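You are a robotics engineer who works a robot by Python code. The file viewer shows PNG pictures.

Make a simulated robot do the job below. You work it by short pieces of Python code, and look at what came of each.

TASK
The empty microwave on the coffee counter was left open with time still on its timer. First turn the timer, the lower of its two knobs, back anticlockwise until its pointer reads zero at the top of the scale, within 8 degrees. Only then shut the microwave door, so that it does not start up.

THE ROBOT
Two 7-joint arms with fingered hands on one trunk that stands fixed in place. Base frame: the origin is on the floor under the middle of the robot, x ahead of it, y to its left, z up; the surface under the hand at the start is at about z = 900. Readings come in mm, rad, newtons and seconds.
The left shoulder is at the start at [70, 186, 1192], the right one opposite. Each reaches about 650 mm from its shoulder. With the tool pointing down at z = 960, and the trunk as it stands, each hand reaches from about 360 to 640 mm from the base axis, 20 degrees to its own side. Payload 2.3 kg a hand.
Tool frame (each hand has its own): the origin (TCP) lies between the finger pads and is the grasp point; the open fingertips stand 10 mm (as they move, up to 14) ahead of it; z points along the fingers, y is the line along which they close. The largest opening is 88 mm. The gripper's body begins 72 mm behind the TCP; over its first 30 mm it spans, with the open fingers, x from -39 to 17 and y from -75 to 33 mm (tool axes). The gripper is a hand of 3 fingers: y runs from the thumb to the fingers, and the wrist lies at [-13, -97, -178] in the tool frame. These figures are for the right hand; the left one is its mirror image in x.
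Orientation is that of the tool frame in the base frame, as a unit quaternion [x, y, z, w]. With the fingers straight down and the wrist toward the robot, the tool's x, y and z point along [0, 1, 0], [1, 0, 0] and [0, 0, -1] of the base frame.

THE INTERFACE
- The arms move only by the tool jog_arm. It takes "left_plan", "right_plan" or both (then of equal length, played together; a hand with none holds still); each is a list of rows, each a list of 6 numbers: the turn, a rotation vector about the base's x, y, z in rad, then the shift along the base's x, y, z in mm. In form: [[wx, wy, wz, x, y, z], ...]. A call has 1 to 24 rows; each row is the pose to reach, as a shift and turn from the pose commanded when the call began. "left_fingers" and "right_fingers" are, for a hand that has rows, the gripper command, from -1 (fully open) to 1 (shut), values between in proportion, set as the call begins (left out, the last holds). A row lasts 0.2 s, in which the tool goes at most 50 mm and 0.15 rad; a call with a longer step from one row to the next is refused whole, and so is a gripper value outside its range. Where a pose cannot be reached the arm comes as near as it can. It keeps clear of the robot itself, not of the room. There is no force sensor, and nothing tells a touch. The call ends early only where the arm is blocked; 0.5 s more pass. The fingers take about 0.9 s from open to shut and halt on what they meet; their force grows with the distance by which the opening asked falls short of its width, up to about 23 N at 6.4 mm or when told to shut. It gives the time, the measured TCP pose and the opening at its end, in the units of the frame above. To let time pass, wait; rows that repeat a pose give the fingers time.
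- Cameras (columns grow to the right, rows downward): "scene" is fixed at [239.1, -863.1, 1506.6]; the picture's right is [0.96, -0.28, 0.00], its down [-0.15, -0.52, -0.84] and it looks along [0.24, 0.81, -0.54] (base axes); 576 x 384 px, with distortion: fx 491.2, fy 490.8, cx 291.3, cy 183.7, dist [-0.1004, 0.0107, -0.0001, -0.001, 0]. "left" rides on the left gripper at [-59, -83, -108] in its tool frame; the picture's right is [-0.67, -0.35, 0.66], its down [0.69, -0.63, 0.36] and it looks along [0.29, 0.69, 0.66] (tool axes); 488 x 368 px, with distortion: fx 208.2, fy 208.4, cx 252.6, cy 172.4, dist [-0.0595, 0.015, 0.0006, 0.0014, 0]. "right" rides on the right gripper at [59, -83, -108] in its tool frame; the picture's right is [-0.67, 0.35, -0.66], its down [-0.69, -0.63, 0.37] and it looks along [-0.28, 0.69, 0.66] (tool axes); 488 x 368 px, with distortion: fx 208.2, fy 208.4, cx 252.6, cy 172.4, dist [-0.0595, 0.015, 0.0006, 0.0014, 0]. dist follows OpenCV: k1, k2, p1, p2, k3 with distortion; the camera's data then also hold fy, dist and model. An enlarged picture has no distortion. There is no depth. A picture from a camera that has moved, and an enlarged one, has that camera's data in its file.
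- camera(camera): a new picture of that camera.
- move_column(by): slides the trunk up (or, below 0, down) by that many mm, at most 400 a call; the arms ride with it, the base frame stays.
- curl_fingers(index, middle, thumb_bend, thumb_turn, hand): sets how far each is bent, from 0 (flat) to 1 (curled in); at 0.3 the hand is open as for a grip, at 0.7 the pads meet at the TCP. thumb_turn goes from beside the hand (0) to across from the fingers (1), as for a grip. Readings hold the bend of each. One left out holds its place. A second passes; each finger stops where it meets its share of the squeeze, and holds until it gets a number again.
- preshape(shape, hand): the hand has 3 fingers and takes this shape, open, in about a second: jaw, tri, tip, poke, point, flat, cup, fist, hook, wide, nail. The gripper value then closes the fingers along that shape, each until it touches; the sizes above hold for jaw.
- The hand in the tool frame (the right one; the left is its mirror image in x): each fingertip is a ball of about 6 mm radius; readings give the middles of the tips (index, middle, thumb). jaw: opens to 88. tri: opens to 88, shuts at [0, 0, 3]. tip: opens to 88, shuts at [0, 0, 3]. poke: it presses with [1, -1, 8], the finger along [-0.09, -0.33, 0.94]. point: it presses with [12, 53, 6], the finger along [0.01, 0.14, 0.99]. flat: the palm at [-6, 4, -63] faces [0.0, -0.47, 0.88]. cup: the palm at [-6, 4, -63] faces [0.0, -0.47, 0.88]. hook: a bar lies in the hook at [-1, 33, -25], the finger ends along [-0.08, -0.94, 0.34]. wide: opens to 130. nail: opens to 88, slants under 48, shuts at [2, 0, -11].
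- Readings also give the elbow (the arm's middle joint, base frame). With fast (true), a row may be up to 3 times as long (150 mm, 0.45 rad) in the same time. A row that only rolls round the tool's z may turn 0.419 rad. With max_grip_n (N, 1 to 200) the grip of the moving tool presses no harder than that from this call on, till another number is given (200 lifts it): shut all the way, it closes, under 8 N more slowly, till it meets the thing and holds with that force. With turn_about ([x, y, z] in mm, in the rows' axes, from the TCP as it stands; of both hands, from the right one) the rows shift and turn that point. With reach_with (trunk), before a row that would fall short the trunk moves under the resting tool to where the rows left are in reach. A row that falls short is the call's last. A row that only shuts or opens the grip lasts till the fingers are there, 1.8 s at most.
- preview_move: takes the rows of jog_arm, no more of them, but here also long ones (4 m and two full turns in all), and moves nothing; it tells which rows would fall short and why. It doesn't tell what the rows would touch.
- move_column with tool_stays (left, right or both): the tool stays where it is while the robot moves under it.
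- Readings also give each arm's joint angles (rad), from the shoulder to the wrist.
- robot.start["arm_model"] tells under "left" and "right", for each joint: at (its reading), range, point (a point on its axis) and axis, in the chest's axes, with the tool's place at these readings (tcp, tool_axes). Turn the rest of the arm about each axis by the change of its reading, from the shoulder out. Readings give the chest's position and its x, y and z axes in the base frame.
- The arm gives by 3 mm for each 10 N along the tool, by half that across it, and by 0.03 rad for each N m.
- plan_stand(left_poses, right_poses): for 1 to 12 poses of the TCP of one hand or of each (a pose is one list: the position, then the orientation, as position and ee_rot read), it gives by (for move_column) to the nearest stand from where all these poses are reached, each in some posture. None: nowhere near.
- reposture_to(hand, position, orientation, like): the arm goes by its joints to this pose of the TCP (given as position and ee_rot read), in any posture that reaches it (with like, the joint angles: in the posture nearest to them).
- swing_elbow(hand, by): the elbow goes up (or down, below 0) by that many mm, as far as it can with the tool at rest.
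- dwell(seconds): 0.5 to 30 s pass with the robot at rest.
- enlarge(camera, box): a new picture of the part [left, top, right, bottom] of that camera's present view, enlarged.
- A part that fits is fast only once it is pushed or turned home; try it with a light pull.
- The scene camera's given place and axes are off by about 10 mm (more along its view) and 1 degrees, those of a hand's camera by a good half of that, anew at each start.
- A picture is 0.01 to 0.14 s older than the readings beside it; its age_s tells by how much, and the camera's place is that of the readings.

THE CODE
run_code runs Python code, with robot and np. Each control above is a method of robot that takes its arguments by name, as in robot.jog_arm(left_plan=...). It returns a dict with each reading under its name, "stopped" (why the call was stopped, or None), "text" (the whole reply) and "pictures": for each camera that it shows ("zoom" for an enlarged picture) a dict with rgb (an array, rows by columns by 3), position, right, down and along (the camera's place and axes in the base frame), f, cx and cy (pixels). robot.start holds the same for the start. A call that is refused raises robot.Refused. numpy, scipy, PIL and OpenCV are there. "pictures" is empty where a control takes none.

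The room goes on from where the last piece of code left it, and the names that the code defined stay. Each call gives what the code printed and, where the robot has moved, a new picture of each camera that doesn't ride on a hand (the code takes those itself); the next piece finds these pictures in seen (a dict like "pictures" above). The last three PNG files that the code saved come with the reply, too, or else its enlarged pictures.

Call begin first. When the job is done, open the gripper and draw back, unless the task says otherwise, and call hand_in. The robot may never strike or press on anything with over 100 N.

Request:
begin()

```text
The code runs in /workdir/runs/start0.
time_s: 0.0
left_position: [324.3, -56.2, 1182.8]
left_ee_rot: [0.708, 0.707, 0.0, 0.001]
left_gripper_width: 87.5
left_shape: jaw
left_bend: [0.3, 0.3, 0.3, 0.97]
left_fingertips: [[-5.0, 49.1, 2.0], [8.7, 51.0, 3.3], [-0.3, -50.8, 0.5]]
left_joint angles: [2.529, 0.03, 1.45, 1.723, 1.864, 1.419, -1.491]
left_elbow: [204.0, 168.7, 1377.9]
right_position: [259.7, -382.2, 1165.8]
right_ee_rot: [0.708, 0.707, -0.001, -0.001]
right_gripper_width: 87.5
right_shape: jaw
right_bend: [0.3, 0.3, 0.3, 0.97]
right_fingertips: [[4.3, 48.5, 1.6], [-9.1, 50.1, 2.3], [-0.3, -50.0, 1.3]]
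right_joint angles: [2.901, -0.065, -1.342, 2.032, -2.152, 1.155, 1.381]
right_elbow: [129.2, -195.0, 1416.6]
trunk travel left (down, up): [-750.0, 90.0]
chest position: [3.9, -2.4, 1192.3]
chest axes: [[1.0, -0.0002, -0.003], [0.0002, 1.0, 0.0023], [0.003, -0.0023, 1.0]]
at 0 s; pictures: scene
```

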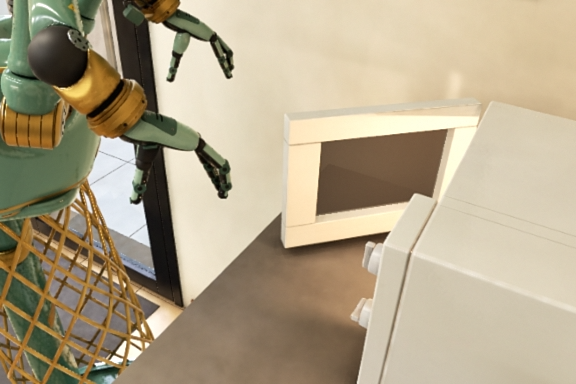

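```python
from PIL import Image
import json
print({k:(v if k!='pictures' else list(v.keys())) for k,v in robot.start.items()})
def save(p,name,s=2):
    im=Image.fromarray(np.asarray(p['rgb']).astype(np.uint8)); im=im.resize((im.width*s,im.height*s),Image.LANCZOS); im.save(name)
r=robot.camera(camera='left'); L=r['pictures']['left']; save(L,'l.png')
r=robot.camera(camera='right'); R=r['pictures']['right']; save(R,'r.png')
r=robot.camera(camera='scene'); S=r['pictures']['scene']; save(S,'s.png')
for p in (L,R,S): print({k:v for k,v in p.items() if k!='rgb'})
```

```text
{'stopped': None, 'text': 'time_s: 0.0\nleft_position: [324.3, -56.2, 1182.8]\nleft_ee_rot: [0.708, 0.707, 0.0, 0.001]\nleft_gripper_width: 87.5\nleft_shape: jaw\nleft_bend: [0.3, 0.3, 0.3, 0.97]\nleft_fingertips: [[-5.0, 49.1, 2.0], [8.7, 51.0, 3.3], [-0.3, -50.8, 0.5]]\nleft_joint angles: [2.529, 0.03, 1.45, 1.723, 1.864, 1.419, -1.491]\nleft_elbow: [204.0, 168.7, 1377.9]\nright_position: [259.7, -382.2, 1165.8]\nright_ee_rot: [0.708, 0.707, -0.001, -0.001]\nright_gripper_width: 87.5\nright_shape: jaw\nright_bend: [0.3, 0.3, 0.3, 0.97]\nright_fingertips: [[4.3, 48.5, 1.6], [-9.1, 50.1, 2.3], [-0.3, -50.0, 1.3]]\nright_joint angles: [2.901, -0.065, -1.342, 2.032, -2.152, 1.155, 1.381]\nright_elbow: [129.2, -195.0, 1416.6]\ntrunk travel left (down, up): [-750.0, 90.0]\nchest position: [3.9, -2.4, 1192.3]\nchest axes: [[1.0, -0.0002, -0.003], [0.0002, 1.0, 0.0023], [0.003, -0.0023, 1.0]]', 'time_s': 0.0, 'left_position': [324.3, -56.2, 1182.8], 'left_ee_rot': [0.708, 0.707, 0.0, 0.001], 'left_gripper_width': 87.5, 'left_shape': 'jaw', 'left_bend': [0.3, 0.3, 0.3, 0.97], 'left_fingertips': [[-5.0, 49.1, 2.0], [8.7, 51.0, 3.3], [-0.3, -50.8, 0.5]], 'left_joint angles': [2.529, 0.03, 1.45, 1.723, 1.864, 1.419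, -1.491], 'left_elbow': [204.0, 168.7, 1377.9], 'right_position': [259.7, -382.2, 1165.8], 'right_ee_rot': [0.708, 0.707, -0.001, -0.001], 'right_gripper_width': 87.5, 'right_shape': 'jaw', 'right_bend': [0.3, 0.3, 0.3, 0.97], 'right_fingertips': [[4.3, 48.5, 1.6], [-9.1, 50.1, 2.3], [-0.3, -50.0, 1.3]], 'right_joint angles': [2.901, -0.065, -1.342, 2.032, -2.152, 1.155, 1.381], 'right_elbow': [129.2, -195.0, 1416.6], 'trunk travel left (down, up)': [-750.0, 90.0], 'chest position': [3.9, -2.4, 1192.3], 'chest axes': [[1.0, -0.0002, -0.003], [0.0002, 1.0, 0.0023], [0.003, -0.0023, 1.0]], 'pictures': ['scene', 'right', 'left'], 'arm_model': {'left': {'at': [2.52916, 0.02915, 1.44967, 1.72177, 1.86419, 1.41808, -1.48964], 'range': [[-1.15192, 2.96706], [-0.40143, 2.56563], [-2.56563, 2.56563], [0.03491, 2.51327], [-2.86234, 2.86234], [-2.00713, 2.00713], [-3.00197, 3.00197]], 'point': [[66.5, 134.9, -0.4], [66.5, 188.6, -0.5], [105.7, 190.8, 55.7], [200.0, 172.9, 186.0], [215.4, 103.5, 193.3], [219.4, -38.0, 169.5], [252.8, -38.2, 125.7]], 'axis': [[0.0, -1.0, 0.0023], [-0.8199, 0.0013, 0.5724], [-0.5722, -0.031, -0.8195], [0.8119, 0.1195, -0.5714], [-0.0282, 0.9857, 0.166], [0.7929, -0.079, 0.6041], [-0.6058, 0.003, 0.7956]], 'slides': [False, False, False, False, False, False, False], 'tcp': [317.2, -51.4, -7.8], 'tool_axes': [[0.0002, 1.0, -0.0036], [1.0, -0.0002, 0.0051], [0.0051, -0.0036, -1.0]]}, 'right': {'at': [2.90074, -0.06528, -1.34198, 2.03226, -2.15199, 1.15541, 1.38073], 'range': [[-1.15192, 2.96706], [-0.40143, 2.56563], [-2.56563, 2.56563], [0.03491, 2.51327], [-2.86234, 2.86234], [-2.00713, 2.00713], [-3.00197, 3.00197]], 'point': [[66.5, -129.5, 0.2], [66.5, -183.3, 0.3], [82.6, -178.6, 66.9], [125.7, -190.2, 222.4], [140.1, -259.6, 214.0], [155.3, -388.9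, 153.3], [188.6, -389.1, 109.5]], 'axis': [[0.0, -1.0, 0.0023], [0.9719, -0.0005, -0.2356], [0.2351, 0.0673, 0.9696], [0.9431, 0.2257, -0.2443], [0.106, -0.9002, -0.4224], [0.7813, -0.1873, 0.5954], [0.6055, -0.0036, -0.7958]], 'slides': [False, False, False, False, False, False, False], 'tcp': [253.0, -377.0, -24.1], 'tool_axes': [[0.0009, 1.0, -0.0038], [1.0, -0.0009, 0.0047], [0.0047, -0.0038, -1.0]]}}}
{'position': array([ 240.4, -115.1, 1291.2]), 'right': array([-0.3484, -0.6707, -0.6548]), 'down': array([-0.63  ,  0.6848, -0.3662]), 'along': array([ 0.6941,  0.285 , -0.6612]), 'f': 208.2, 'cx': 252.6, 'cy': 172.4, 'fy': 208.4, 'dist': array([-0.0595,  0.015 ,  0.0006,  0.0014,  0.    ]), 'model': 'radial', 'age_s': 0.045}
{'position': array([ 176.5, -323. , 1273.7]), 'right': array([ 0.3492, -0.6715,  0.6535]), 'down': array([-0.6312, -0.684 , -0.3657]), 'along': array([ 0.6926, -0.2848, -0.6627]), 'f': 208.2, 'cx': 252.6, 'cy': 172.4, 'fy': 208.4, 'dist': array([-0.0595,  0.015 ,  0.0006,  0.0014,  0.    ]), 'model': 'radial', 'age_s': 0.049}
{'position': array([ 239.1, -863.1, 1506.6]), 'right': array([ 0.96  , -0.2799,  0.    ]), 'down': array([-0.1516, -0.5199, -0.8407]), 'along': array([ 0.2353,  0.8071, -0.5415]), 'f': 491.2, 'cx': 291.3, 'cy': 183.7, 'fy': 490.8, 'dist': array([-1.004e-01,  1.070e-02, -1.000e-04, -1.000e-03,  0.000e+00]), 'model': 'radial', 'age_s': 0.067}
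at 0 s; pictures: l.png, r.png, s.png
```

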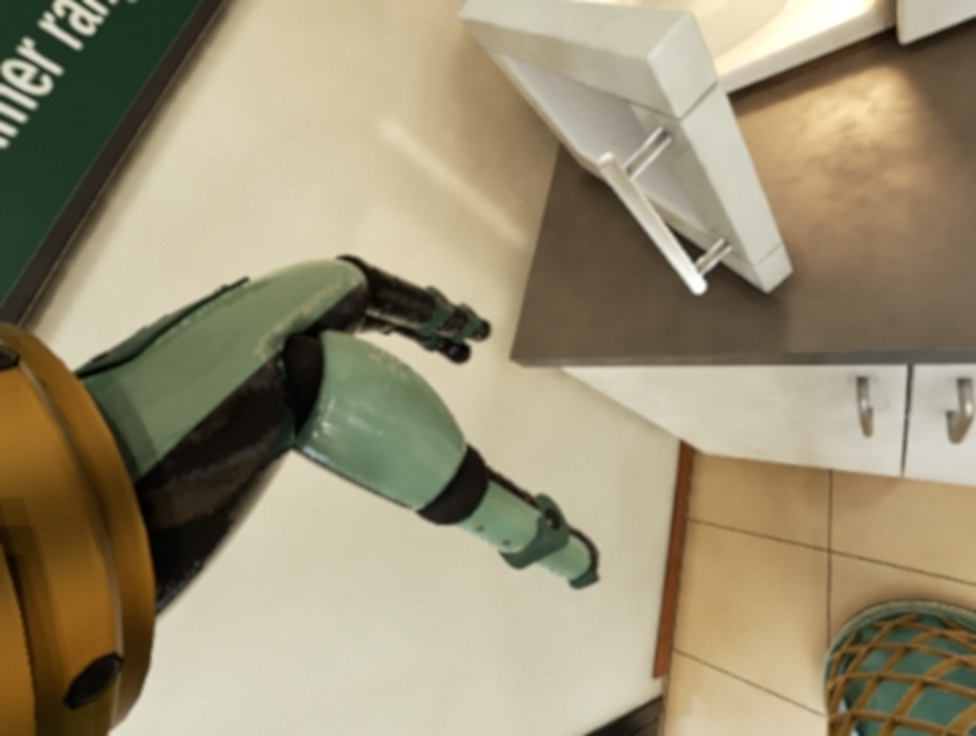

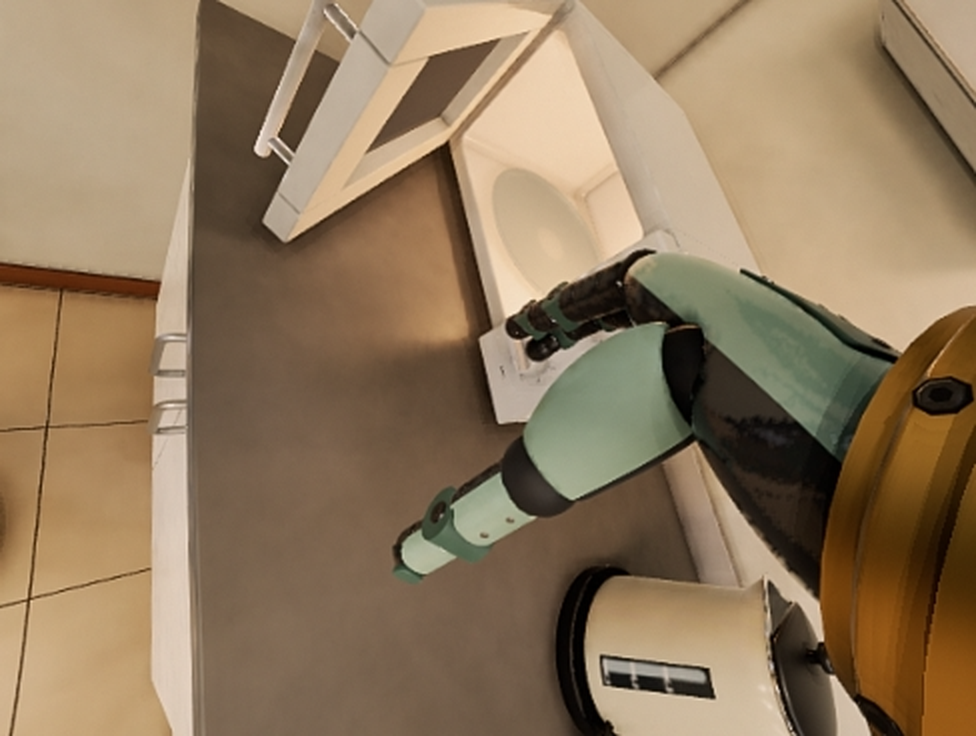

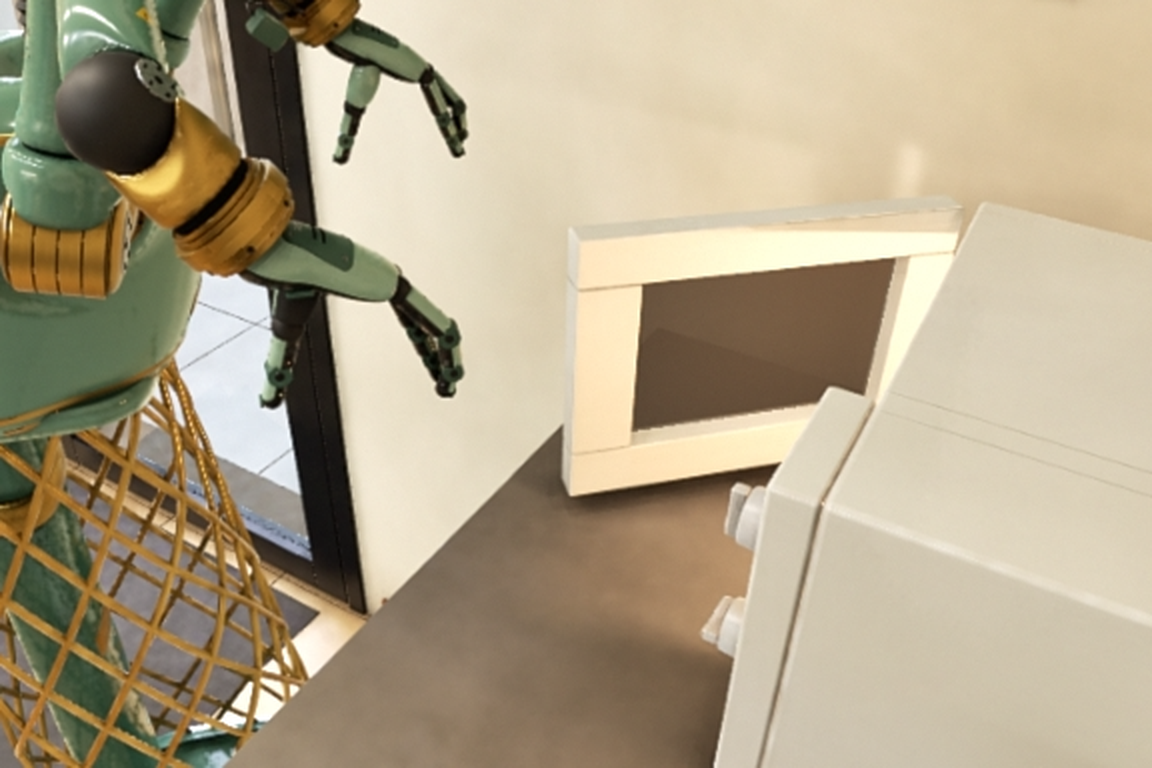

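```python
import cv2
from scipy.spatial.transform import Rotation as Rot
np.set_printoptions(precision=3,suppress=True)
def KD(p):
    K=np.array([[p['f'],0,p['cx']],[0,p.get('fy',p['f']),p['cy']],[0,0,1.]]); d=np.array(p.get('dist',np.zeros(5)),float); return K,d
def ray(p,u,v,s=1):
    u=(u+0.5)/s-0.5; v=(v+0.5)/s-0.5
    K,d=KD(p)
    x,y=cv2.undistortPointsIter(np.array([[[u,v]]],float),K,d,None,None,(3,100,1e-9))[0,0]
    r=x*np.array(p['right'])+y*np.array(p['down'])+np.array(p['along']); return np.array(p['position'],float), r/np.linalg.norm(r)
def proj(p,X,s=1):
    X=np.atleast_2d(X)-np.array(p['position']); c=np.stack([X@p['right'],X@p['down'],X@p['along']],1)
    K,d=KD(p); uv=cv2.projectPoints(c,np.zeros(3),np.zeros(3),K,d)[0][:,0]; return (uv+0.5)*s-0.5
def tri(*rays):
    A=np.zeros((3,3));b=np.zeros(3)
    for o,d in rays:
        M=np.eye(3)-np.outer(d,d);A+=M;b+=M@o
    X=np.linalg.solve(A,b); return X,[round(float(np.linalg.norm(np.cross(X-o,d))),1) for o,d in rays]
def onz(r,z): o,d=r; return o+d*(z-o[2])/d[2]
def onplane(r,P,n): o,d=r; return o+d*((P-o)@n)/(d@n)
print('door bottom inner corner',tri(ray(S,572,496,2),ray(R,285,242,2),ray(L,793,271,2)))
print('door top inner corner',tri(ray(S,579,239,2),ray(L,690,13,2)))
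print('door top outer corner',tri(ray(S,569,228,2),ray(L,648,56,2)))
print('door seam',tri(ray(S,579,288,2),ray(L,718,83,2),ray(R,390,65,2)))
print('panel top left front',tri(ray(S,829,388,2),ray(R,655,230,2)))
print('panel bottom left',tri(ray(L,900,43,2),ray(R,480,338,2)))
print('body top left',tri(ray(S,984,203,2),ray(R,577,2,2)))
for n,r_ in dict(pbl=ray(R,480,338,2),pbr=ray(R,497,423,2),hinge=ray(R,449,143,2)).items(): print(n,onz(r_,915))
for r_ in (ray(R,198,0,2),ray(R,202,730,2),ray(L,512,357,2),ray(L,970,350,2),ray(L,560,145,2),ray(R,565,640,2),ray(R,600,570,2)): print(onz(r_,900))
z=robot.enlarge(camera='scene',box=[330,220,410,340]); Z=z['pictures']['zoom']; save(Z,'z.png',1); print(Z['rgb'].shape,{k:v for k,v in Z.items() if k!='rgb'})
```

```text
door bottom inner corner (array([ 419.899, -223.665,  941.223]), [5.0, 8.6, 7.9])
door top inner corner (array([ 422.366, -214.564, 1183.58 ]), [4.8, 4.8])
door top outer corner (array([ 421.633, -191.767, 1183.866]), [3.6, 3.6])
door seam (array([ 424.128, -222.358, 1138.534]), [10.3, 4.4, 11.9])
panel top left front (array([ 517.831, -434.907, 1169.293]), [6.8, 6.8])
panel bottom left (array([ 539.153, -445.94 ,  910.706]), [5.3, 5.3])
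body top left (array([ 773.887, -235.359, 1175.3  ]), [10.3, 10.3])
pbl [ 527.709 -442.119  915.   ]
pbr [ 449.792 -514.92   915.   ]
hinge [ 774.659 -231.799  915.   ]
[602.145  46.22  900.   ]
[ 128.61  -428.868  900.   ]
[625.721  53.736 900.   ]
[ 316.56  -249.844  900.   ]
[ 897.288 -209.647  900.   ]
[ 304.347 -717.382  900.   ]
[ 400.091 -749.958  900.   ]
(384, 576, 3) {'position': array([ 239.1, -863.1, 1506.6]), 'right': array([ 0.96, -0.28,  0.  ]), 'down': array([-0.152, -0.52 , -0.841]), 'along': array([ 0.235,  0.807, -0.541]), 'f': 1536.8, 'cx': 38.1, 'cy': -113.9, 'age_s': 0.067}
at 0 s; pictures: z.png
```

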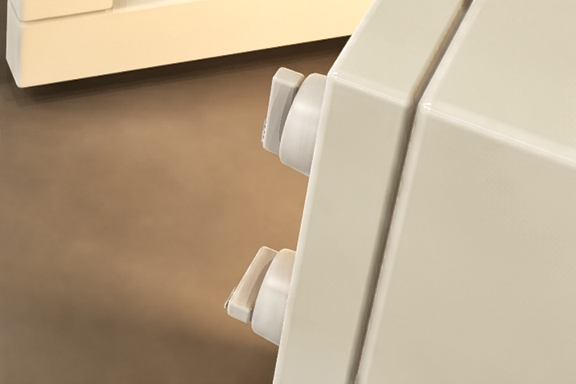

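```python
ST={k:v for k,v in robot.start.items() if k not in('pictures','text')}
def upd(r):
    for k,v in r.items():
        if k not in('pictures','text'): ST[k]=v
    return r
def pose(h): return np.array(ST[h+'_position'],float), Rot.from_quat(ST[h+'_ee_rot'])
def rows_to(p0,R0,p1,R1,step=30,astep=0.1):
    dp=np.array(p1,float)-p0; w=(R1*R0.inv()).as_rotvec()
    n=int(max(1,np.ceil(np.linalg.norm(dp)/step),np.ceil(np.linalg.norm(w)/astep)))
    return [list(map(float,np.r_[w*(i/n),dp*(i/n)])) for i in range(1,n+1)]
def show(h):
    p,Rr=pose(h); print(h,'pos',p,'quat',Rr.as_quat(),'w',ST[h+'_gripper_width'],'q',ST[h+'_joint angles'],'elbow',ST[h+'_elbow'],'stopped',ST.get('stopped'),'t',ST['time_s'])
def goto(h,p1,R1=None,step=30,astep=0.1,fingers=None,**kw):
    p0,R0=pose(h)
    if R1 is None: R1=R0
    rows=rows_to(p0,R0,p1,R1,step,astep)
    assert len(rows)<=24,len(rows)
    a={h+'_plan':rows}; 
    if fingers is not None: a[h+'_fingers']=fingers
    r=upd(robot.jog_arm(**a,**kw)); show(h)
    p,Rr=pose(h); print('  err',p-np.array(p1),np.degrees((Rr*R1.inv()).magnitude()).round(2))
    return r
def prev(h,p1,R1=None,step=30,astep=0.1):
    p0,R0=pose(h)
    if R1 is None: R1=R0
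    r=robot.preview_move(**{h+'_plan':rows_to(p0,R0,p1,R1,step,astep)}); print(r['text']); return r
def cam(c,name=None,s=2):
    r=upd(robot.camera(camera=c)); p=r['pictures'][c]
    if name: save(p,name,s)
    return p
def zoom(c,box,name=None,s=2):
    r=robot.enlarge(camera=c,box=[int(round(b)) for b in box]); p=r['pictures']['zoom']
    if name: save(p,name,s)
    return p
AM=robot.start['arm_model']
def fk(h,q,chest=None):
    m=AM[h]; Rr=np.eye(3); t=np.zeros(3); pts=[]
    for i in range(7):
        P=np.array(m['point'][i]); a=np.array(m['axis'][i]); a=a/np.linalg.norm(a)
        pts.append(Rr@P+t)
        Ri=Rot.from_rotvec(a*(q[i]-m['at'][i])).as_matrix()
        t=Rr@(P-Ri@P)+t; Rr=Rr@Ri
    c=np.array(ST['chest position']) if chest is None else np.array(chest); A=np.array(ST['chest axes']).T
    return A@(Rr@np.array(m['tcp'])+t)+c, A@Rr@np.array(m['tool_axes']).T, np.array([A@p+c for p in pts])
print(fk('right',ST['right_joint angles']))
pR,RR=pose('right')
Rv=Rot.from_euler('z',-45,degrees=True)*RR
prev('right',[290,-350,1100],Rv)
```

```text
(array([ 256.759, -379.529, 1166.614]), array([[ 0.002,  1.   ,  0.002],
       [ 1.   , -0.002, -0.002],
       [-0.002,  0.002, -1.   ]]), array([[  70.375, -131.914, 1192.003],
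       [  70.364, -185.714, 1191.979],
       [  86.648, -181.19 , 1258.547],
       [ 130.171, -193.201, 1413.899],
       [ 144.533, -262.585, 1405.299],
       [ 159.541, -391.747, 1344.258],
       [ 192.72 , -391.875, 1300.366]]))
right hand would fall short: row 7, 8 (row 7: the arm would meet the other arm; short by 4.0 mm and 0.035 rad; another posture of the arm reaches the last pose; with reach_with the robot looks for a place from which the rows are in reach)
right fingertips at the last pose, as now bent (base frame): [[327.0, -380.0, 1098.0], [318.0, -391.0, 1097.0], [254.0, -313.0, 1099.0]]
at 0 s; pictures: scene
```

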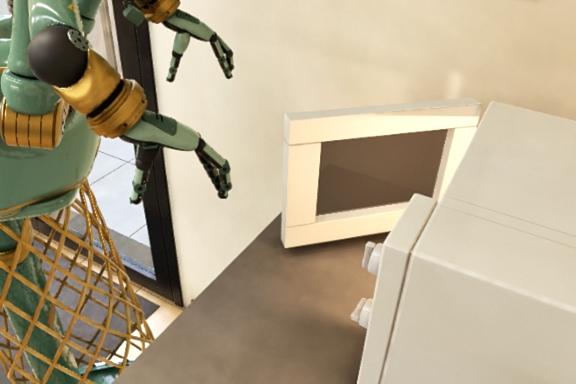

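```python
prev('left',[320,110,1190])
goto('left',[320,110,1190])
prev('right',[280,-350,1120],Rv)
```

```text
every row is in reach
left fingertips at the last pose, as now bent (base frame): [[368.0, 106.0, 1188.0], [369.0, 120.0, 1187.0], [269.0, 111.0, 1189.0]]
left pos [ 319.2  111.6 1189.7] quat [ 0.708  0.707  0.    -0.001] w 87.5 q [2.594, 0.77, 1.396, 2.213, 1.84, 1.485, -1.735] elbow [166.4, 326.9, 1343.2] stopped None t 2.5
  err [-0.8  1.6 -0.3] 0.23
every row is in reach
right fingertips at the last pose, as now bent (base frame): [[317.0, -381.0, 1118.0], [308.0, -392.0, 1117.0], [244.0, -315.0, 1120.0]]
at 2 s; pictures: scene
```

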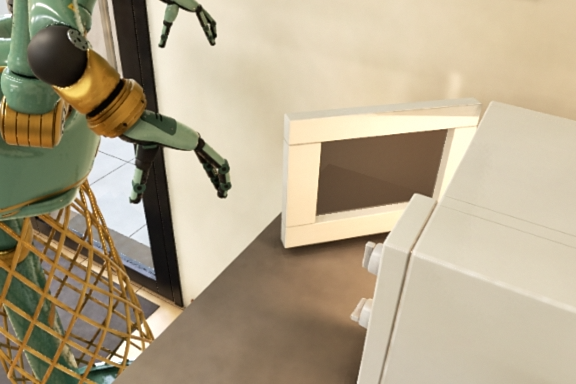

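```python
goto('right',[280,-350,1120],Rv)
R2=cam('right','r.png'); print({k:v for k,v in R2.items() if k!='rgb'})
L2=cam('left','l.png')
```

```text
right pos [ 278.6 -349.9 1121.3] quat [ 0.923  0.384 -0.002  0.   ] w 87.8 q [1.646, -0.407, -2.135, 2.438, -1.454, 1.693, 1.929] elbow [284.7, -112.5, 1225.2] stopped None t 6.1
  err [-1.4  0.1  1.3] 0.34
{'position': array([ 263.6, -251.1, 1228.5]), 'right': array([-0.221, -0.72 ,  0.658]), 'down': array([-0.931, -0.044, -0.361]), 'along': array([ 0.289, -0.693, -0.661]), 'f': 208.2, 'cx': 252.6, 'cy': 172.4, 'fy': 208.4, 'dist': array([-0.059,  0.015,  0.001,  0.001,  0.   ]), 'model': 'radial', 'age_s': 0.028}
at 6 s; pictures: scene, r.png, l.png
```

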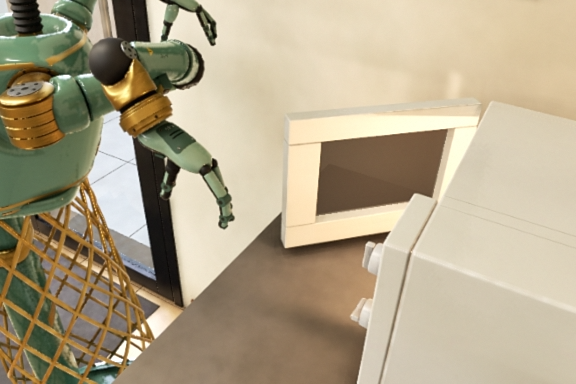

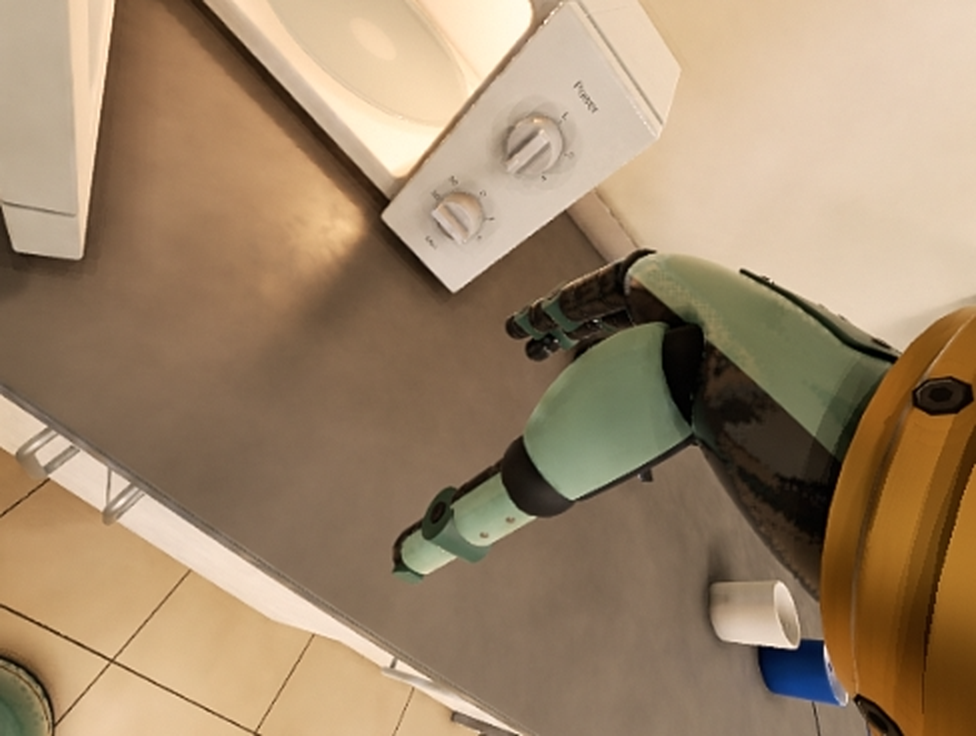

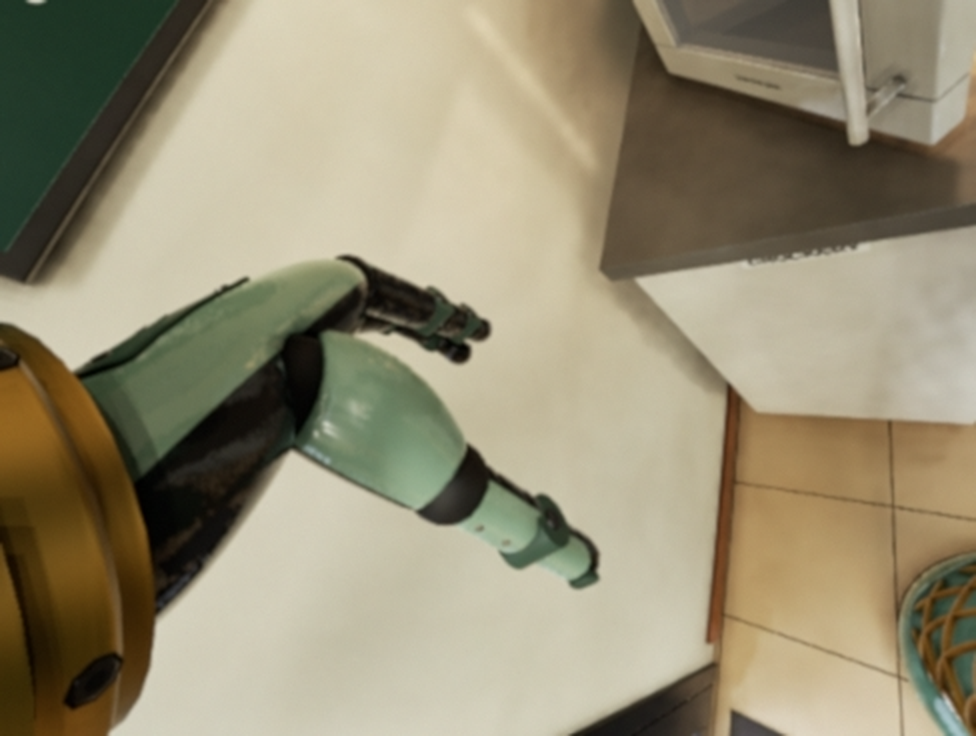

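```python
Z1=zoom('right',[190,78,271,139],'z1.png'); print(Z1['rgb'].shape,{k:v for k,v in Z1.items() if k!='rgb'})
Z2=zoom('right',[160,0,360,151],'z2.png')
```

```text
(372, 488, 3) {'position': array([ 263.6, -251.1, 1228.5]), 'right': array([-0.221, -0.72 ,  0.658]), 'down': array([-0.931, -0.044, -0.361]), 'along': array([ 0.289, -0.693, -0.661]), 'f': 1232.4, 'cx': 378.0, 'cy': 569.5, 'age_s': 0.028}
at 6 s; pictures: z1.png, z2.png
```

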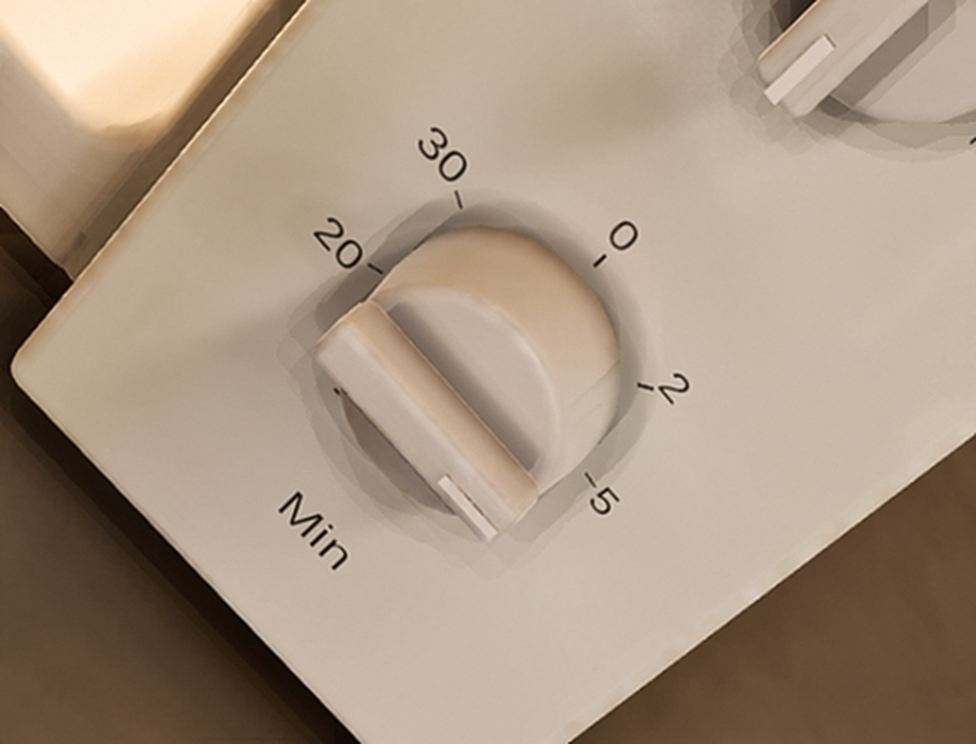

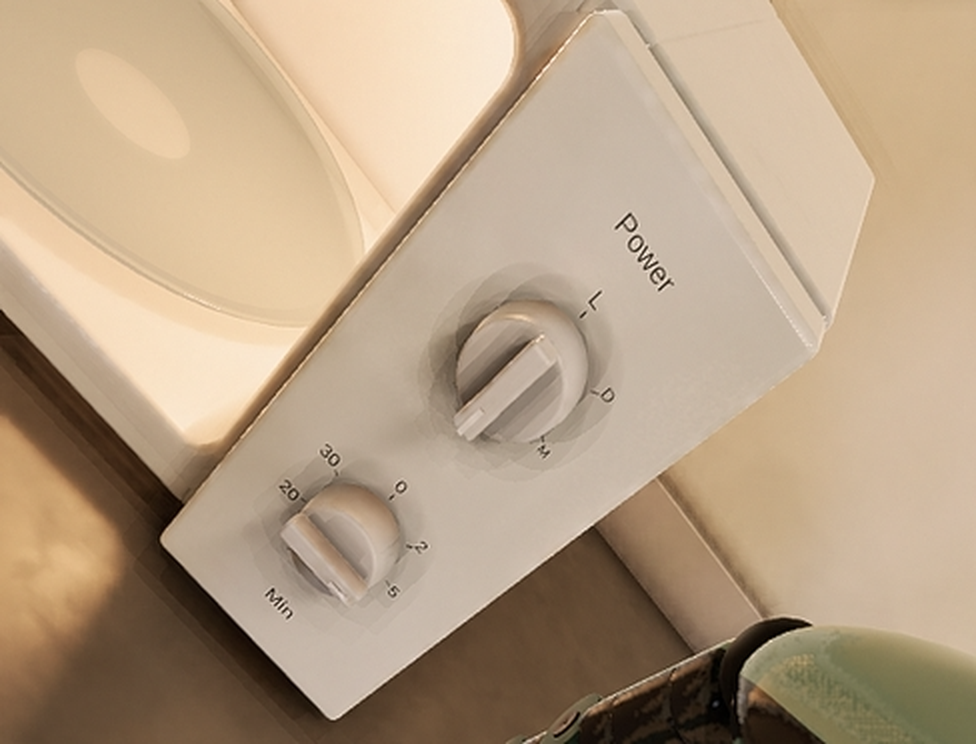

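```python
bl=tri(ray(Z2,161,540,2),ray(R,480,338,2)); br=tri(ray(Z2,333,720,2),ray(R,497,423,2)); print(bl,br)
print('tl',tri(ray(Z2,592,14,2),ray(R,655,230,2)), tri(ray(Z2,592,14,2),ray(S,829,388,2)))
print('tr',tri(ray(Z2,816,350,2),ray(Z,330,74)))
print('ptr tip',tri(ray(Z1,492,537,2),ray(Z,224,307)))
print('pow ptr tip',tri(ray(Z1,772,98,2),ray(Z,262,140)))
print('door inner bottom',tri(ray(R2,82,259,2),ray(R,285,242,2)))
print('door outer bottom',tri(ray(R2,16,251,2),ray(R,262,222,2)))
l=np.array([0.735,0.678,0]); l/=np.linalg.norm(l); n=np.array([-l[1],l[0],0]); up=np.array([0,0,1.])
P0=(bl[0]+br[0])/2
for nm,uv in {'0':(600,261),'2':(645,385),'5':(590,480),'20':(376,269),'30':(459,199)}.items():
    X=onplane(ray(Z1,*uv,2),P0,n); print(nm,X,(X-P0)@l,X[2])
for nm,uv in {'bl':(161,540),'br':(333,720),'tl':(592,14),'tr':(816,350)}.items():
    X=onplane(ray(Z2,*uv,2),P0,n); print(nm,X,(X-P0)@l,X[2])
```

```text
(array([ 532.711, -443.913,  913.8  ]), [2.8, 2.8]) (array([ 456.506, -518.896,  912.374]), [4.0, 4.0])
tl (array([ 525.368, -440.325, 1162.361]), [2.0, 2.0]) (array([ 519.565, -432.264, 1169.972]), [4.5, 4.5])
tr (array([ 446.88 , -502.138, 1167.884]), [1.9, 1.9])
ptr tip (array([ 442.126, -455.248, 1010.421]), [3.6, 3.6])
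pow ptr tip (array([ 455.534, -442.616, 1086.241]), [0.1, 0.1])
door inner bottom (array([ 437.222, -226.922,  915.789]), [3.8, 3.8])
door outer bottom (array([ 440.697, -198.597,  909.045]), [3.9, 3.9])
0 [ 494.823 -481.207 1019.405] 0.29149056607473334 1019.4053394237892
2 [ 481.949 -493.082 1011.53 ] -17.222936445723086 1011.5303520823211
5 [ 478.137 -496.598  992.277] -22.408754900463695 992.2774168235057
20 [ 511.116 -466.177  987.382] 22.457926598154625 987.3816448279895
30 [ 509.788 -467.402 1007.366] 20.65182416985106 1007.3660540513434
bl [ 534.504 -444.603  915.882] 54.27668400051412 915.8824413637481
br [ 456.594 -516.471  919.198] -51.71764019108398 919.1983843947604
tl [ 533.648 -445.393 1162.307] 53.1122219773235 1162.3072685337713
tr [ 456.026 -516.995 1163.024] -52.49086324655592 1163.023723368493
at 6 s; pictures: none, as the robot has not moved
```

```python
from scipy.optimize import least_squares
K0=np.array([495,-481,996.])
def Rgrasp(th,al=0,be=0):
    w=np.cos(np.radians(th))*up-np.sin(np.radians(th))*l
    y=-w; z=-n; x=np.cross(y,z)
    return Rot.from_matrix(np.stack([x,y,z],1))*Rot.from_euler('x',al,degrees=True)*Rot.from_euler('y',be,degrees=True)
def ik(h,p,Rt,q0,chest=None,wreg=0.5):
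    rg=np.array(AM[h]['range']); lo=rg[:,0]+0.03; hi=rg[:,1]-0.03
    q0=np.clip(q0,lo+1e-3,hi-1e-3)
    def f(q):
        P,Rm,_=fk(h,q,chest); return np.r_[P-p,200*(Rot.from_matrix(Rm)*Rt.inv()).as_rotvec(),wreg*(q-q0)]
    s=least_squares(f,q0,bounds=(lo,hi)); return s.x,np.linalg.norm(s.fun[:6])
def mw(X): X=np.array(X)-K0; return np.array([X@l,X@n,X[2]+K0[2]]).round(0)
print('door corner in mw',mw([437,-227,915]),mw([440,-198,915]), 'shoulder',mw([70,-186,1192]))
rng=np.random.default_rng(0)
rg=np.array(AM['right']['range'])
for al in (0,15):
  print('wrist rel',Rgrasp(0,al).apply([-13,-97,-178])@np.stack([l,n,up],1))
for dz in (0,-100):
  ch=np.array(ST['chest position'])+[0,0,dz]
  for th in (80,30,-20):
    sols=[]
    for k in range(14):
        q,e=ik('right',K0+n*12,Rgrasp(th),rng.uniform(rg[:,0],rg[:,1]),ch,0.05)
        if e<1: sols.append(q)
    print('dz',dz,'th',th,len(sols))
    for q in sols[:7]:
        pts=fk('right',q,ch)[2]; print('   ',q.round(2),'elb',mw(pts[3]),'wr',mw(pts[5]))
```

```text
door corner in mw [130. 226. 915.] [151. 245. 915.] shoulder [-112.  505. 1192.]
wrist rel [ 13. 178.  97.]
wrist rel [ 13.    197.04   47.625]
dz 0 th 80 9
    [ 0.51  0.08 -2.09  1.45  0.88  0.95  0.19] elb [ -47.  396. 1003.] wr [ -93.  190. 1025.]
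    [ 1.03  1.36  1.44  1.45 -1.08  0.63 -2.13] elb [-214.  305. 1156.] wr [ -93.  190. 1025.]
    [ 1.65  1.25  0.61  1.45 -0.98  0.8  -1.97] elb [-191.  292. 1184.] wr [ -93.  190. 1025.]
    [ 0.5   1.33  2.11  1.45 -1.12  0.51 -2.24] elb [-223.  316. 1136.] wr [ -93.  190. 1025.]
    [ 1.85  1.08  0.2   1.45 -0.87  0.97 -1.81] elb [-160.  283. 1204.] wr [ -93.  190. 1025.]
    [ 1.81  1.13  0.3   1.45 -0.9   0.92 -1.86] elb [-170.  285. 1199.] wr [ -93.  190. 1025.]
    [ 0.21  0.35 -2.52  1.45 -2.05 -0.59 -2.61] elb [-126.  397.  993.] wr [ -93.  190. 1025.]
dz 0 th 30 10
    [ 2.13  0.83 -0.    1.58 -0.03  0.57 -2.97] elb [-118.  286. 1258.] wr [ -37.  190. 1086.]
    [ 1.89  0.18 -0.64  1.58  2.8  -0.73  1.4 ] elb [  13.  319. 1247.] wr [ -37.  190. 1086.]
    [ 1.72  0.01 -0.89  1.58  2.79 -0.82  1.75] elb [  45.  337. 1215.] wr [ -37.  190. 1086.]
    [ 1.48 -0.13 -1.21  1.58 -0.31  0.92 -1.01] elb [  64.  359. 1165.] wr [ -37.  190. 1086.]
    [ 2.13  0.83 -0.    1.58 -0.03  0.57 -2.97] elb [-118.  286. 1258.] wr [ -37.  190. 1086.]
    [ 1.97  0.31 -0.51  1.58  2.83 -0.68  1.17] elb [ -12.  309. 1260.] wr [ -37.  190. 1086.]
    [0.68 1.27 2.2  1.58 0.34 0.73 1.91] elb [-207.  306. 1139.] wr [ -37.  190. 1086.]
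dz 0 th -20 8
    [0.94 0.97 2.05 1.37 0.27 1.37 1.16] elb [-138.  292. 1117.] wr [  45.  190. 1083.]
    [ 1.17  1.01  1.68  1.37 -2.74 -1.32 -1.84] elb [-136.  284. 1143.] wr [  45.  190. 1083.]
    [1.95 0.5  0.07 1.37 1.04 0.78 1.98] elb [ -40.  294. 1247.] wr [  45.  190. 1083.]
    [1.57 0.96 1.05 1.37 0.62 1.21 1.53] elb [-120.  277. 1184.] wr [  45.  190. 1083.]
    [ 1.64 -0.17 -0.94  1.37  2.53 -0.03  1.52] elb [  73.  367. 1196.] wr [  45.  190. 1083.]
    [ 1.94  0.33 -0.16  1.37 -1.98 -0.61 -1.02] elb [  -8.  308. 1251.] wr [  45.  190. 1083.]
    [ 1.66 -0.15 -0.89  1.37  0.65  0.03 -2.92] elb [  71.  364. 1201.] wr [  45.  190. 1083.]
dz -100 th 80 9
    [ 0.32  0.48 -2.54  1.7   0.78  0.85  1.01] elb [-130.  367.  914.] wr [ -93.  190. 1025.]
    [ 2.6   1.11 -0.21  1.7   2.35 -0.71  1.19] elb [-198.  307. 1168.] wr [ -93.  190. 1025.]
    [-1.12  1.58 -2.33  1.7   2.6  -0.38  0.44] elb [-246.  322. 1090.] wr [ -93.  190. 1025.]
    [ 2.4   0.74 -0.42  1.7  -0.72  1.   -1.55] elb [-126.  304. 1202.] wr [ -93.  190. 1025.]
    [ 1.94  0.19 -0.89  1.7  -0.35  1.39 -0.88] elb [   6.  319. 1162.] wr [ -93.  190. 1025.]
    [ 2.31  0.59 -0.52  1.7  -0.66  1.11 -1.4 ] elb [ -93.  305. 1204.] wr [ -93.  190. 1025.]
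    [ 0.79  1.56  2.06  1.7   2.61 -0.38  0.41] elb [-247.  323. 1087.] wr [ -93.  190. 1025.]
dz -100 th 30 11
    [ 2.45  0.42 -0.45  1.7   2.83 -0.38  0.84] elb [ -71.  333. 1240.] wr [ -37.  190. 1086.]
    [0.85 1.36 2.38 1.7  0.67 0.97 1.58] elb [-215.  305. 1065.] wr [ -37.  190. 1086.]
    [-0.8   1.82 -2.54  1.7   0.72  0.75  1.93] elb [-211.  304. 1130.] wr [ -37.  190. 1086.]
    [ 2.45  0.42 -0.45  1.7   2.83 -0.38  0.84] elb [ -71.  333. 1240.] wr [ -37.  190. 1086.]
    [1.35 1.41 1.78 1.7  0.69 0.9  1.69] elb [-217.  303. 1087.] wr [ -37.  190. 1086.]
    [2.13 1.37 0.88 1.7  0.71 0.8  1.84] elb [-215.  303. 1116.] wr [ -37.  190. 1086.]
    [ 1.76 -0.18 -1.31  1.7  -0.67  0.97 -0.87] elb [  69.  367. 1133.] wr [ -37.  190. 1086.]
dz -100 th -20 11
    [1.73 1.08 1.29 1.51 0.68 1.43 1.21] elb [-145.  280. 1109.] wr [  45.  190. 1083.]
    [-1.12  2.15 -2.29  1.51  0.83  1.3   1.34] elb [-136.  283. 1142.] wr [  45.  190. 1083.]
    [2.22 0.84 0.46 1.51 1.   1.14 1.48] elb [-117.  291. 1176.] wr [  45.  190. 1083.]
    [ 1.96 -0.21 -0.94  1.51 -2.16  0.13 -0.3 ] elb [  70.  383. 1169.] wr [  45.  190. 1083.]
    [2.22 0.83 0.45 1.51 1.   1.13 1.49] elb [-116.  292. 1176.] wr [  45.  190. 1083.]
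    [ 2.07 -0.12 -0.77  1.51 -0.53 -0.09 -2.07] elb [  53.  374. 1189.] wr [  45.  190. 1083.]
    [ 2.04 -0.15 -0.82  1.51  0.02 -0.08 -2.57] elb [  58.  376. 1183.] wr [  45.  190. 1083.]
at 6 s; pictures: none, as the robot has not moved
```

```python
def ik3(h,p,Rt,q0,q3,chest):
    def f(q):
        P,Rm,_=fk(h,q,chest); return np.r_[P-p,200*(Rot.from_matrix(Rm)*Rt.inv()).as_rotvec(),100*(q[2]-q3)]
    s=least_squares(f,q0); return s.x,np.linalg.norm(s.fun)
for dz in (0,-100,-180):
  ch=np.array(ST['chest position'])+[0,0,dz]
  for q3 in (0.3,1.0,1.7):
    q=np.array([1.73,1.08,q3,1.51,0.68,1.3,1.3]); print('dz',dz,'q3',q3)
    for th in (-10,10,30,50,70,85):
        q,e=ik3('right',K0+n*12,Rgrasp(th),q,q3,ch); pts=fk('right',q,ch)[2]
        print('   ',th,q.round(2),round(e,1),'elb',mw(pts[3]))
```

```text
dz 0 q3 0.3
    -10 [1.96 0.74 0.3  1.44 0.82 0.84 2.01] 0.0 elb [ -86.  283. 1241.]
    10 [2.04 0.9  0.3  1.53 0.54 0.7  2.37] 0.0 elb [-125.  282. 1242.]
    30 [2.07 1.06 0.3  1.58 0.13 0.58 2.84] 0.0 elb [-158.  285. 1233.]
    50 [ 2.03  1.16  0.3   1.57 -0.41  0.57  3.52] 0.0 elb [-178.  288. 1219.]
    70 [ 1.91  1.16  0.3   1.5  -0.82  0.76  4.17] 0.0 elb [-178.  287. 1206.]
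    85 [ 1.76  1.11  0.3   1.42 -0.92  1.    4.54] 0.0 elb [-165.  284. 1195.]
dz 0 q3 1.0
    -10 [1.63 1.02 1.   1.44 0.61 1.1  1.67] 0.0 elb [-135.  278. 1191.]
    10 [1.66 1.17 1.   1.54 0.5  0.88 1.94] 0.0 elb [-167.  284. 1192.]
    30 [1.64 1.28 1.   1.58 0.27 0.65 2.33] 0.0 elb [-193.  292. 1189.]
    50 [ 1.57  1.35  1.    1.57 -0.24  0.49  3.04] 0.0 elb [-208.  299. 1183.]
    70 [ 1.45  1.35  1.    1.5  -0.86  0.58  3.91] 0.0 elb [-209.  300. 1175.]
    85 [ 1.35  1.31  1.    1.42 -1.09  0.78  4.36] 0.0 elb [-202.  298. 1166.]
dz 0 q3 1.7
    -10 [1.16 1.08 1.7  1.44 0.43 1.22 1.42] 0.0 elb [-151.  286. 1147.]
    10 [1.14 1.21 1.7  1.54 0.44 0.97 1.7 ] 0.0 elb [-180.  291. 1155.]
    30 [1.08 1.32 1.7  1.58 0.32 0.69 2.08] 0.0 elb [-203.  300. 1161.]
    50 [ 0.99  1.38  1.7   1.57 -0.11  0.47  2.76] 0.0 elb [-217.  306. 1161.]
    70 [ 0.88  1.38  1.7   1.5  -0.85  0.48  3.74] 0.0 elb [-220.  309. 1155.]
    85 [ 0.8   1.34  1.7   1.42 -1.18  0.64  4.26] 0.0 elb [-216.  309. 1145.]
dz -100 q3 0.3
    -10 [2.33 0.82 0.3  1.56 1.03 0.96 1.65] 0.0 elb [-122.  298. 1191.]
    10 [2.44 1.   0.3  1.64 0.9  0.81 1.86] 0.0 elb [-164.  300. 1180.]
    30 [2.53 1.2  0.3  1.7  0.71 0.66 2.09] 0.0 elb [-202.  305. 1156.]
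    50 [2.59 1.4  0.3  1.73 0.44 0.5  2.4 ] 0.0 elb [-230.  313. 1123.]
    70 [ 2.58  1.53  0.3   1.72 -0.12  0.37  3.06] 0.0 elb [-245.  321. 1097.]
    85 [ 2.47  1.53  0.3   1.69 -0.76  0.45  3.9 ] 0.0 elb [-244.  320. 1095.]
dz -100 q3 1.0
    -10 [1.96 1.1  1.   1.56 0.79 1.26 1.39] 0.0 elb [-157.  284. 1130.]
    10 [2.02 1.25 1.   1.64 0.77 1.05 1.59] 0.0 elb [-188.  292. 1123.]
    30 [2.03 1.39 1.   1.7  0.71 0.82 1.82] 0.0 elb [-215.  303. 1111.]
    50 [2.   1.5  1.   1.73 0.53 0.56 2.18] 0.0 elb [-235.  314. 1099.]
    70 [ 1.9   1.56  1.    1.72 -0.07  0.37  2.98] 0.0 elb [-246.  321. 1091.]
    85 [ 1.8   1.56  1.    1.69 -0.74  0.43  3.84] 0.0 elb [-246.  322. 1089.]
dz -100 q3 1.7
    -10 [1.46 1.15 1.7  1.56 0.6  1.41 1.21] 0.0 elb [-162.  283. 1085.]
    10 [1.46 1.29 1.7  1.64 0.68 1.17 1.44] 0.0 elb [-191.  292. 1089.]
    30 [1.42 1.41 1.7  1.7  0.7  0.89 1.7 ] 0.0 elb [-217.  303. 1090.]
    50 [1.34 1.51 1.7  1.73 0.56 0.58 2.1 ] 0.0 elb [-236.  315. 1090.]
    70 [ 1.21  1.56  1.7   1.72 -0.05  0.37  2.95] 0.0 elb [-246.  322. 1089.]
    85 [ 1.11  1.56  1.7   1.69 -0.73  0.42  3.82] 0.0 elb [-246.  322. 1087.]
dz -180 q3 0.3
    -10 [2.55 0.78 0.3  1.5  1.26 1.03 1.37] 0.0 elb [-133.  317. 1142.]
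    10 [2.67 0.94 0.3  1.58 1.2  0.88 1.55] 0.0 elb [-171.  317. 1130.]
    30 [2.78 1.14 0.3  1.65 1.09 0.75 1.74] 0.0 elb [-206.  318. 1103.]
    50 [2.88 1.36 0.3  1.71 0.93 0.63 1.93] 0.0 elb [-234.  319. 1062.]
    70 [2.98 1.6  0.3  1.74 0.74 0.51 2.12] 0.0 elb [-249.  324. 1011.]
    85 [3.06 1.8  0.3  1.75 0.59 0.42 2.26] 0.0 elb [-248.  329.  968.]
dz -180 q3 1.0
    -10 [2.2  1.06 1.   1.5  0.94 1.37 1.18] 0.0 elb [-157.  291. 1080.]
    10 [2.27 1.2  1.   1.58 0.98 1.19 1.37] 0.0 elb [-186.  297. 1071.]
    30 [2.31 1.34 1.   1.65 0.98 0.98 1.56] 0.0 elb [-213.  305. 1054.]
    50 [2.31 1.48 1.   1.71 0.92 0.75 1.78] 0.0 elb [-235.  315. 1034.]
    70 [2.26 1.58 1.   1.74 0.73 0.49 2.16] 0.0 elb [-249.  324. 1017.]
    85 [2.18 1.62 1.   1.75 0.25 0.33 2.8 ] 0.0 elb [-256.  329. 1009.]
dz -180 q3 1.7
    -10 [1.71 1.12 1.7  1.5  0.71 1.55 1.02] 0.0 elb [-154.  282. 1035.]
    10 [1.73 1.24 1.7  1.58 0.83 1.34 1.24] 0.0 elb [-182.  289. 1034.]
    30 [1.72 1.37 1.7  1.65 0.91 1.09 1.46] 0.0 elb [-210.  300. 1028.]
    50 [1.66 1.49 1.7  1.71 0.91 0.8  1.73] 0.0 elb [-233.  313. 1022.]
    70 [1.55 1.58 1.7  1.74 0.72 0.49 2.18] 0.0 elb [-250.  324. 1018.]
    85 [1.44 1.62 1.7  1.75 0.17 0.32 2.92] 0.0 elb [-256.  329. 1017.]
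at 6 s; pictures: none, as the robot has not moved
```

```python
ch=np.array(ST['chest position']); print(ch)
qc=np.array(ST['right_joint angles'])
def simpath(h,qa,qb,ch=None,N=10):
    for s in np.linspace(0,1,N+1):
        q=qa+(qb-qa)*s; P,Rm,pts=fk(h,q,ch)
        print(round(s,1),'tcp',P.round(0),'mw',mw(P),'fing',mw(P+Rm@[0,55,5]),'wr',mw(pts[5]),'elb',mw(pts[3]))
tp=K0+n*170-l*90+up*150; print(tp)
qt,e=ik3('right',tp,Rgrasp(40),np.array([2.2,1.2,0.7,2.0,0.9,1.2,1.6]),0.7,ch); print(qt,e)
simpath('right',qc,qt)
print()
qs=np.array(robot.start['right_joint angles']); simpath('right',qs,qt)
```

```text
[   4.5    0.5 1194.8]
[ 313.582 -417.067 1146.   ]
[3.534 2.646 0.828 2.59  0.545 2.124 0.854] 17.885177302377446
0.0 tcp [ 276. -347. 1122.] mw [ -70.  247. 1122.] fing [ -68.  192. 1117.] wr [ -86.  343. 1300.] elb [  99.  414. 1223.]
0.1 tcp [ 267. -382. 1102.] mw [-101.  228. 1102.] fing [-104.  173. 1099.] wr [-158.  334. 1265.] elb [  53.  358. 1261.]
0.2 tcp [ 266. -400. 1083.] mw [-113.  215. 1083.] fing [-123.  160. 1082.] wr [-206.  344. 1209.] elb [ -11.  322. 1290.]
0.3 tcp [ 277. -406. 1072.] mw [-109.  202. 1072.] fing [-128.  151. 1072.] wr [-214.  361. 1144.] elb [ -83.  305. 1302.]
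0.4 tcp [ 297. -407. 1075.] mw [ -96.  188. 1075.] fing [-125.  142. 1071.] wr [-181.  372. 1093.] elb [-152.  303. 1292.]
0.5 tcp [ 316. -409. 1091.] mw [ -83.  174. 1091.] fing [-119.  134. 1077.] wr [-124.  372. 1075.] elb [-208.  309. 1260.]
0.6 tcp [ 328. -414. 1115.] mw [ -77.  162. 1115.] fing [-113.  131. 1087.] wr [ -69.  364. 1097.] elb [-242.  320. 1211.]
0.7 tcp [ 330. -421. 1138.] mw [ -80.  156. 1138.] fing [-105.  132. 1095.] wr [ -40.  354. 1147.] elb [-251.  330. 1154.]
0.8 tcp [ 326. -426. 1152.] mw [ -87.  155. 1152.] fing [ -94.  137. 1100.] wr [ -47.  347. 1201.] elb [-233.  338. 1098.]
0.9 tcp [ 321. -425. 1155.] mw [ -90.  159. 1155.] fing [ -75.  147. 1103.] wr [ -83.  346. 1235.] elb [-190.  346. 1051.]
1.0 tcp [ 320. -412. 1149.] mw [ -82.  169. 1149.] fing [ -47.  163. 1106.] wr [-126.  347. 1235.] elb [-129.  356. 1022.]

0.0 tcp [ 257. -377. 1170.] mw [-104.  238. 1170.] fing [ -64.  200. 1165.] wr [-183.  295. 1348.] elb [ -70.  461. 1417.]
0.1 tcp [ 322. -316. 1162.] mw [ -15.  239. 1162.] fing [  26.  205. 1175.] wr [-179.  269. 1278.] elb [-119.  425. 1410.]
0.2 tcp [ 366. -270. 1204.] mw [  48.  243. 1204.] fing [  79.  207. 1234.] wr [-153.  261. 1222.] elb [-165.  393. 1387.]
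0.3 tcp [ 384. -260. 1271.] mw [  68.  237. 1271.] fing [  79.  197. 1308.] wr [-115.  266. 1187.] elb [-203.  367. 1352.]
0.4 tcp [ 377. -290. 1332.] mw [  43.  220. 1332.] fing [  34.  174. 1361.] wr [ -76.  279. 1178.] elb [-231.  347. 1307.]
0.5 tcp [ 356. -346. 1362.] mw [ -10.  193. 1362.] fing [ -31.  144. 1373.] wr [ -47.  295. 1190.] elb [-246.  332. 1255.]
0.6 tcp [ 333. -405. 1352.] mw [ -67.  166. 1352.] fing [ -89.  117. 1341.] wr [ -36.  311. 1214.] elb [-248.  323. 1200.]
0.7 tcp [ 318. -447. 1311.] mw [-107.  145. 1311.] fing [-120.  102. 1279.] wr [ -45.  324. 1239.] elb [-236.  321. 1146.]
0.8 tcp [ 312. -462. 1254.] mw [-122.  138. 1254.] fing [-118.  105. 1210.] wr [ -68.  333. 1254.] elb [-210.  325. 1096.]
0.9 tcp [ 315. -449. 1196.] mw [-111.  146. 1196.] fing [ -90.  126. 1149.] wr [ -98.  340. 1253.] elb [-174.  337. 1054.]
1.0 tcp [ 320. -412. 1149.] mw [ -82.  169. 1149.] fing [ -47.  163. 1106.] wr [-126.  347. 1235.] elb [-129.  356. 1022.]
at 6 s; pictures: none, as the robot has not moved
```

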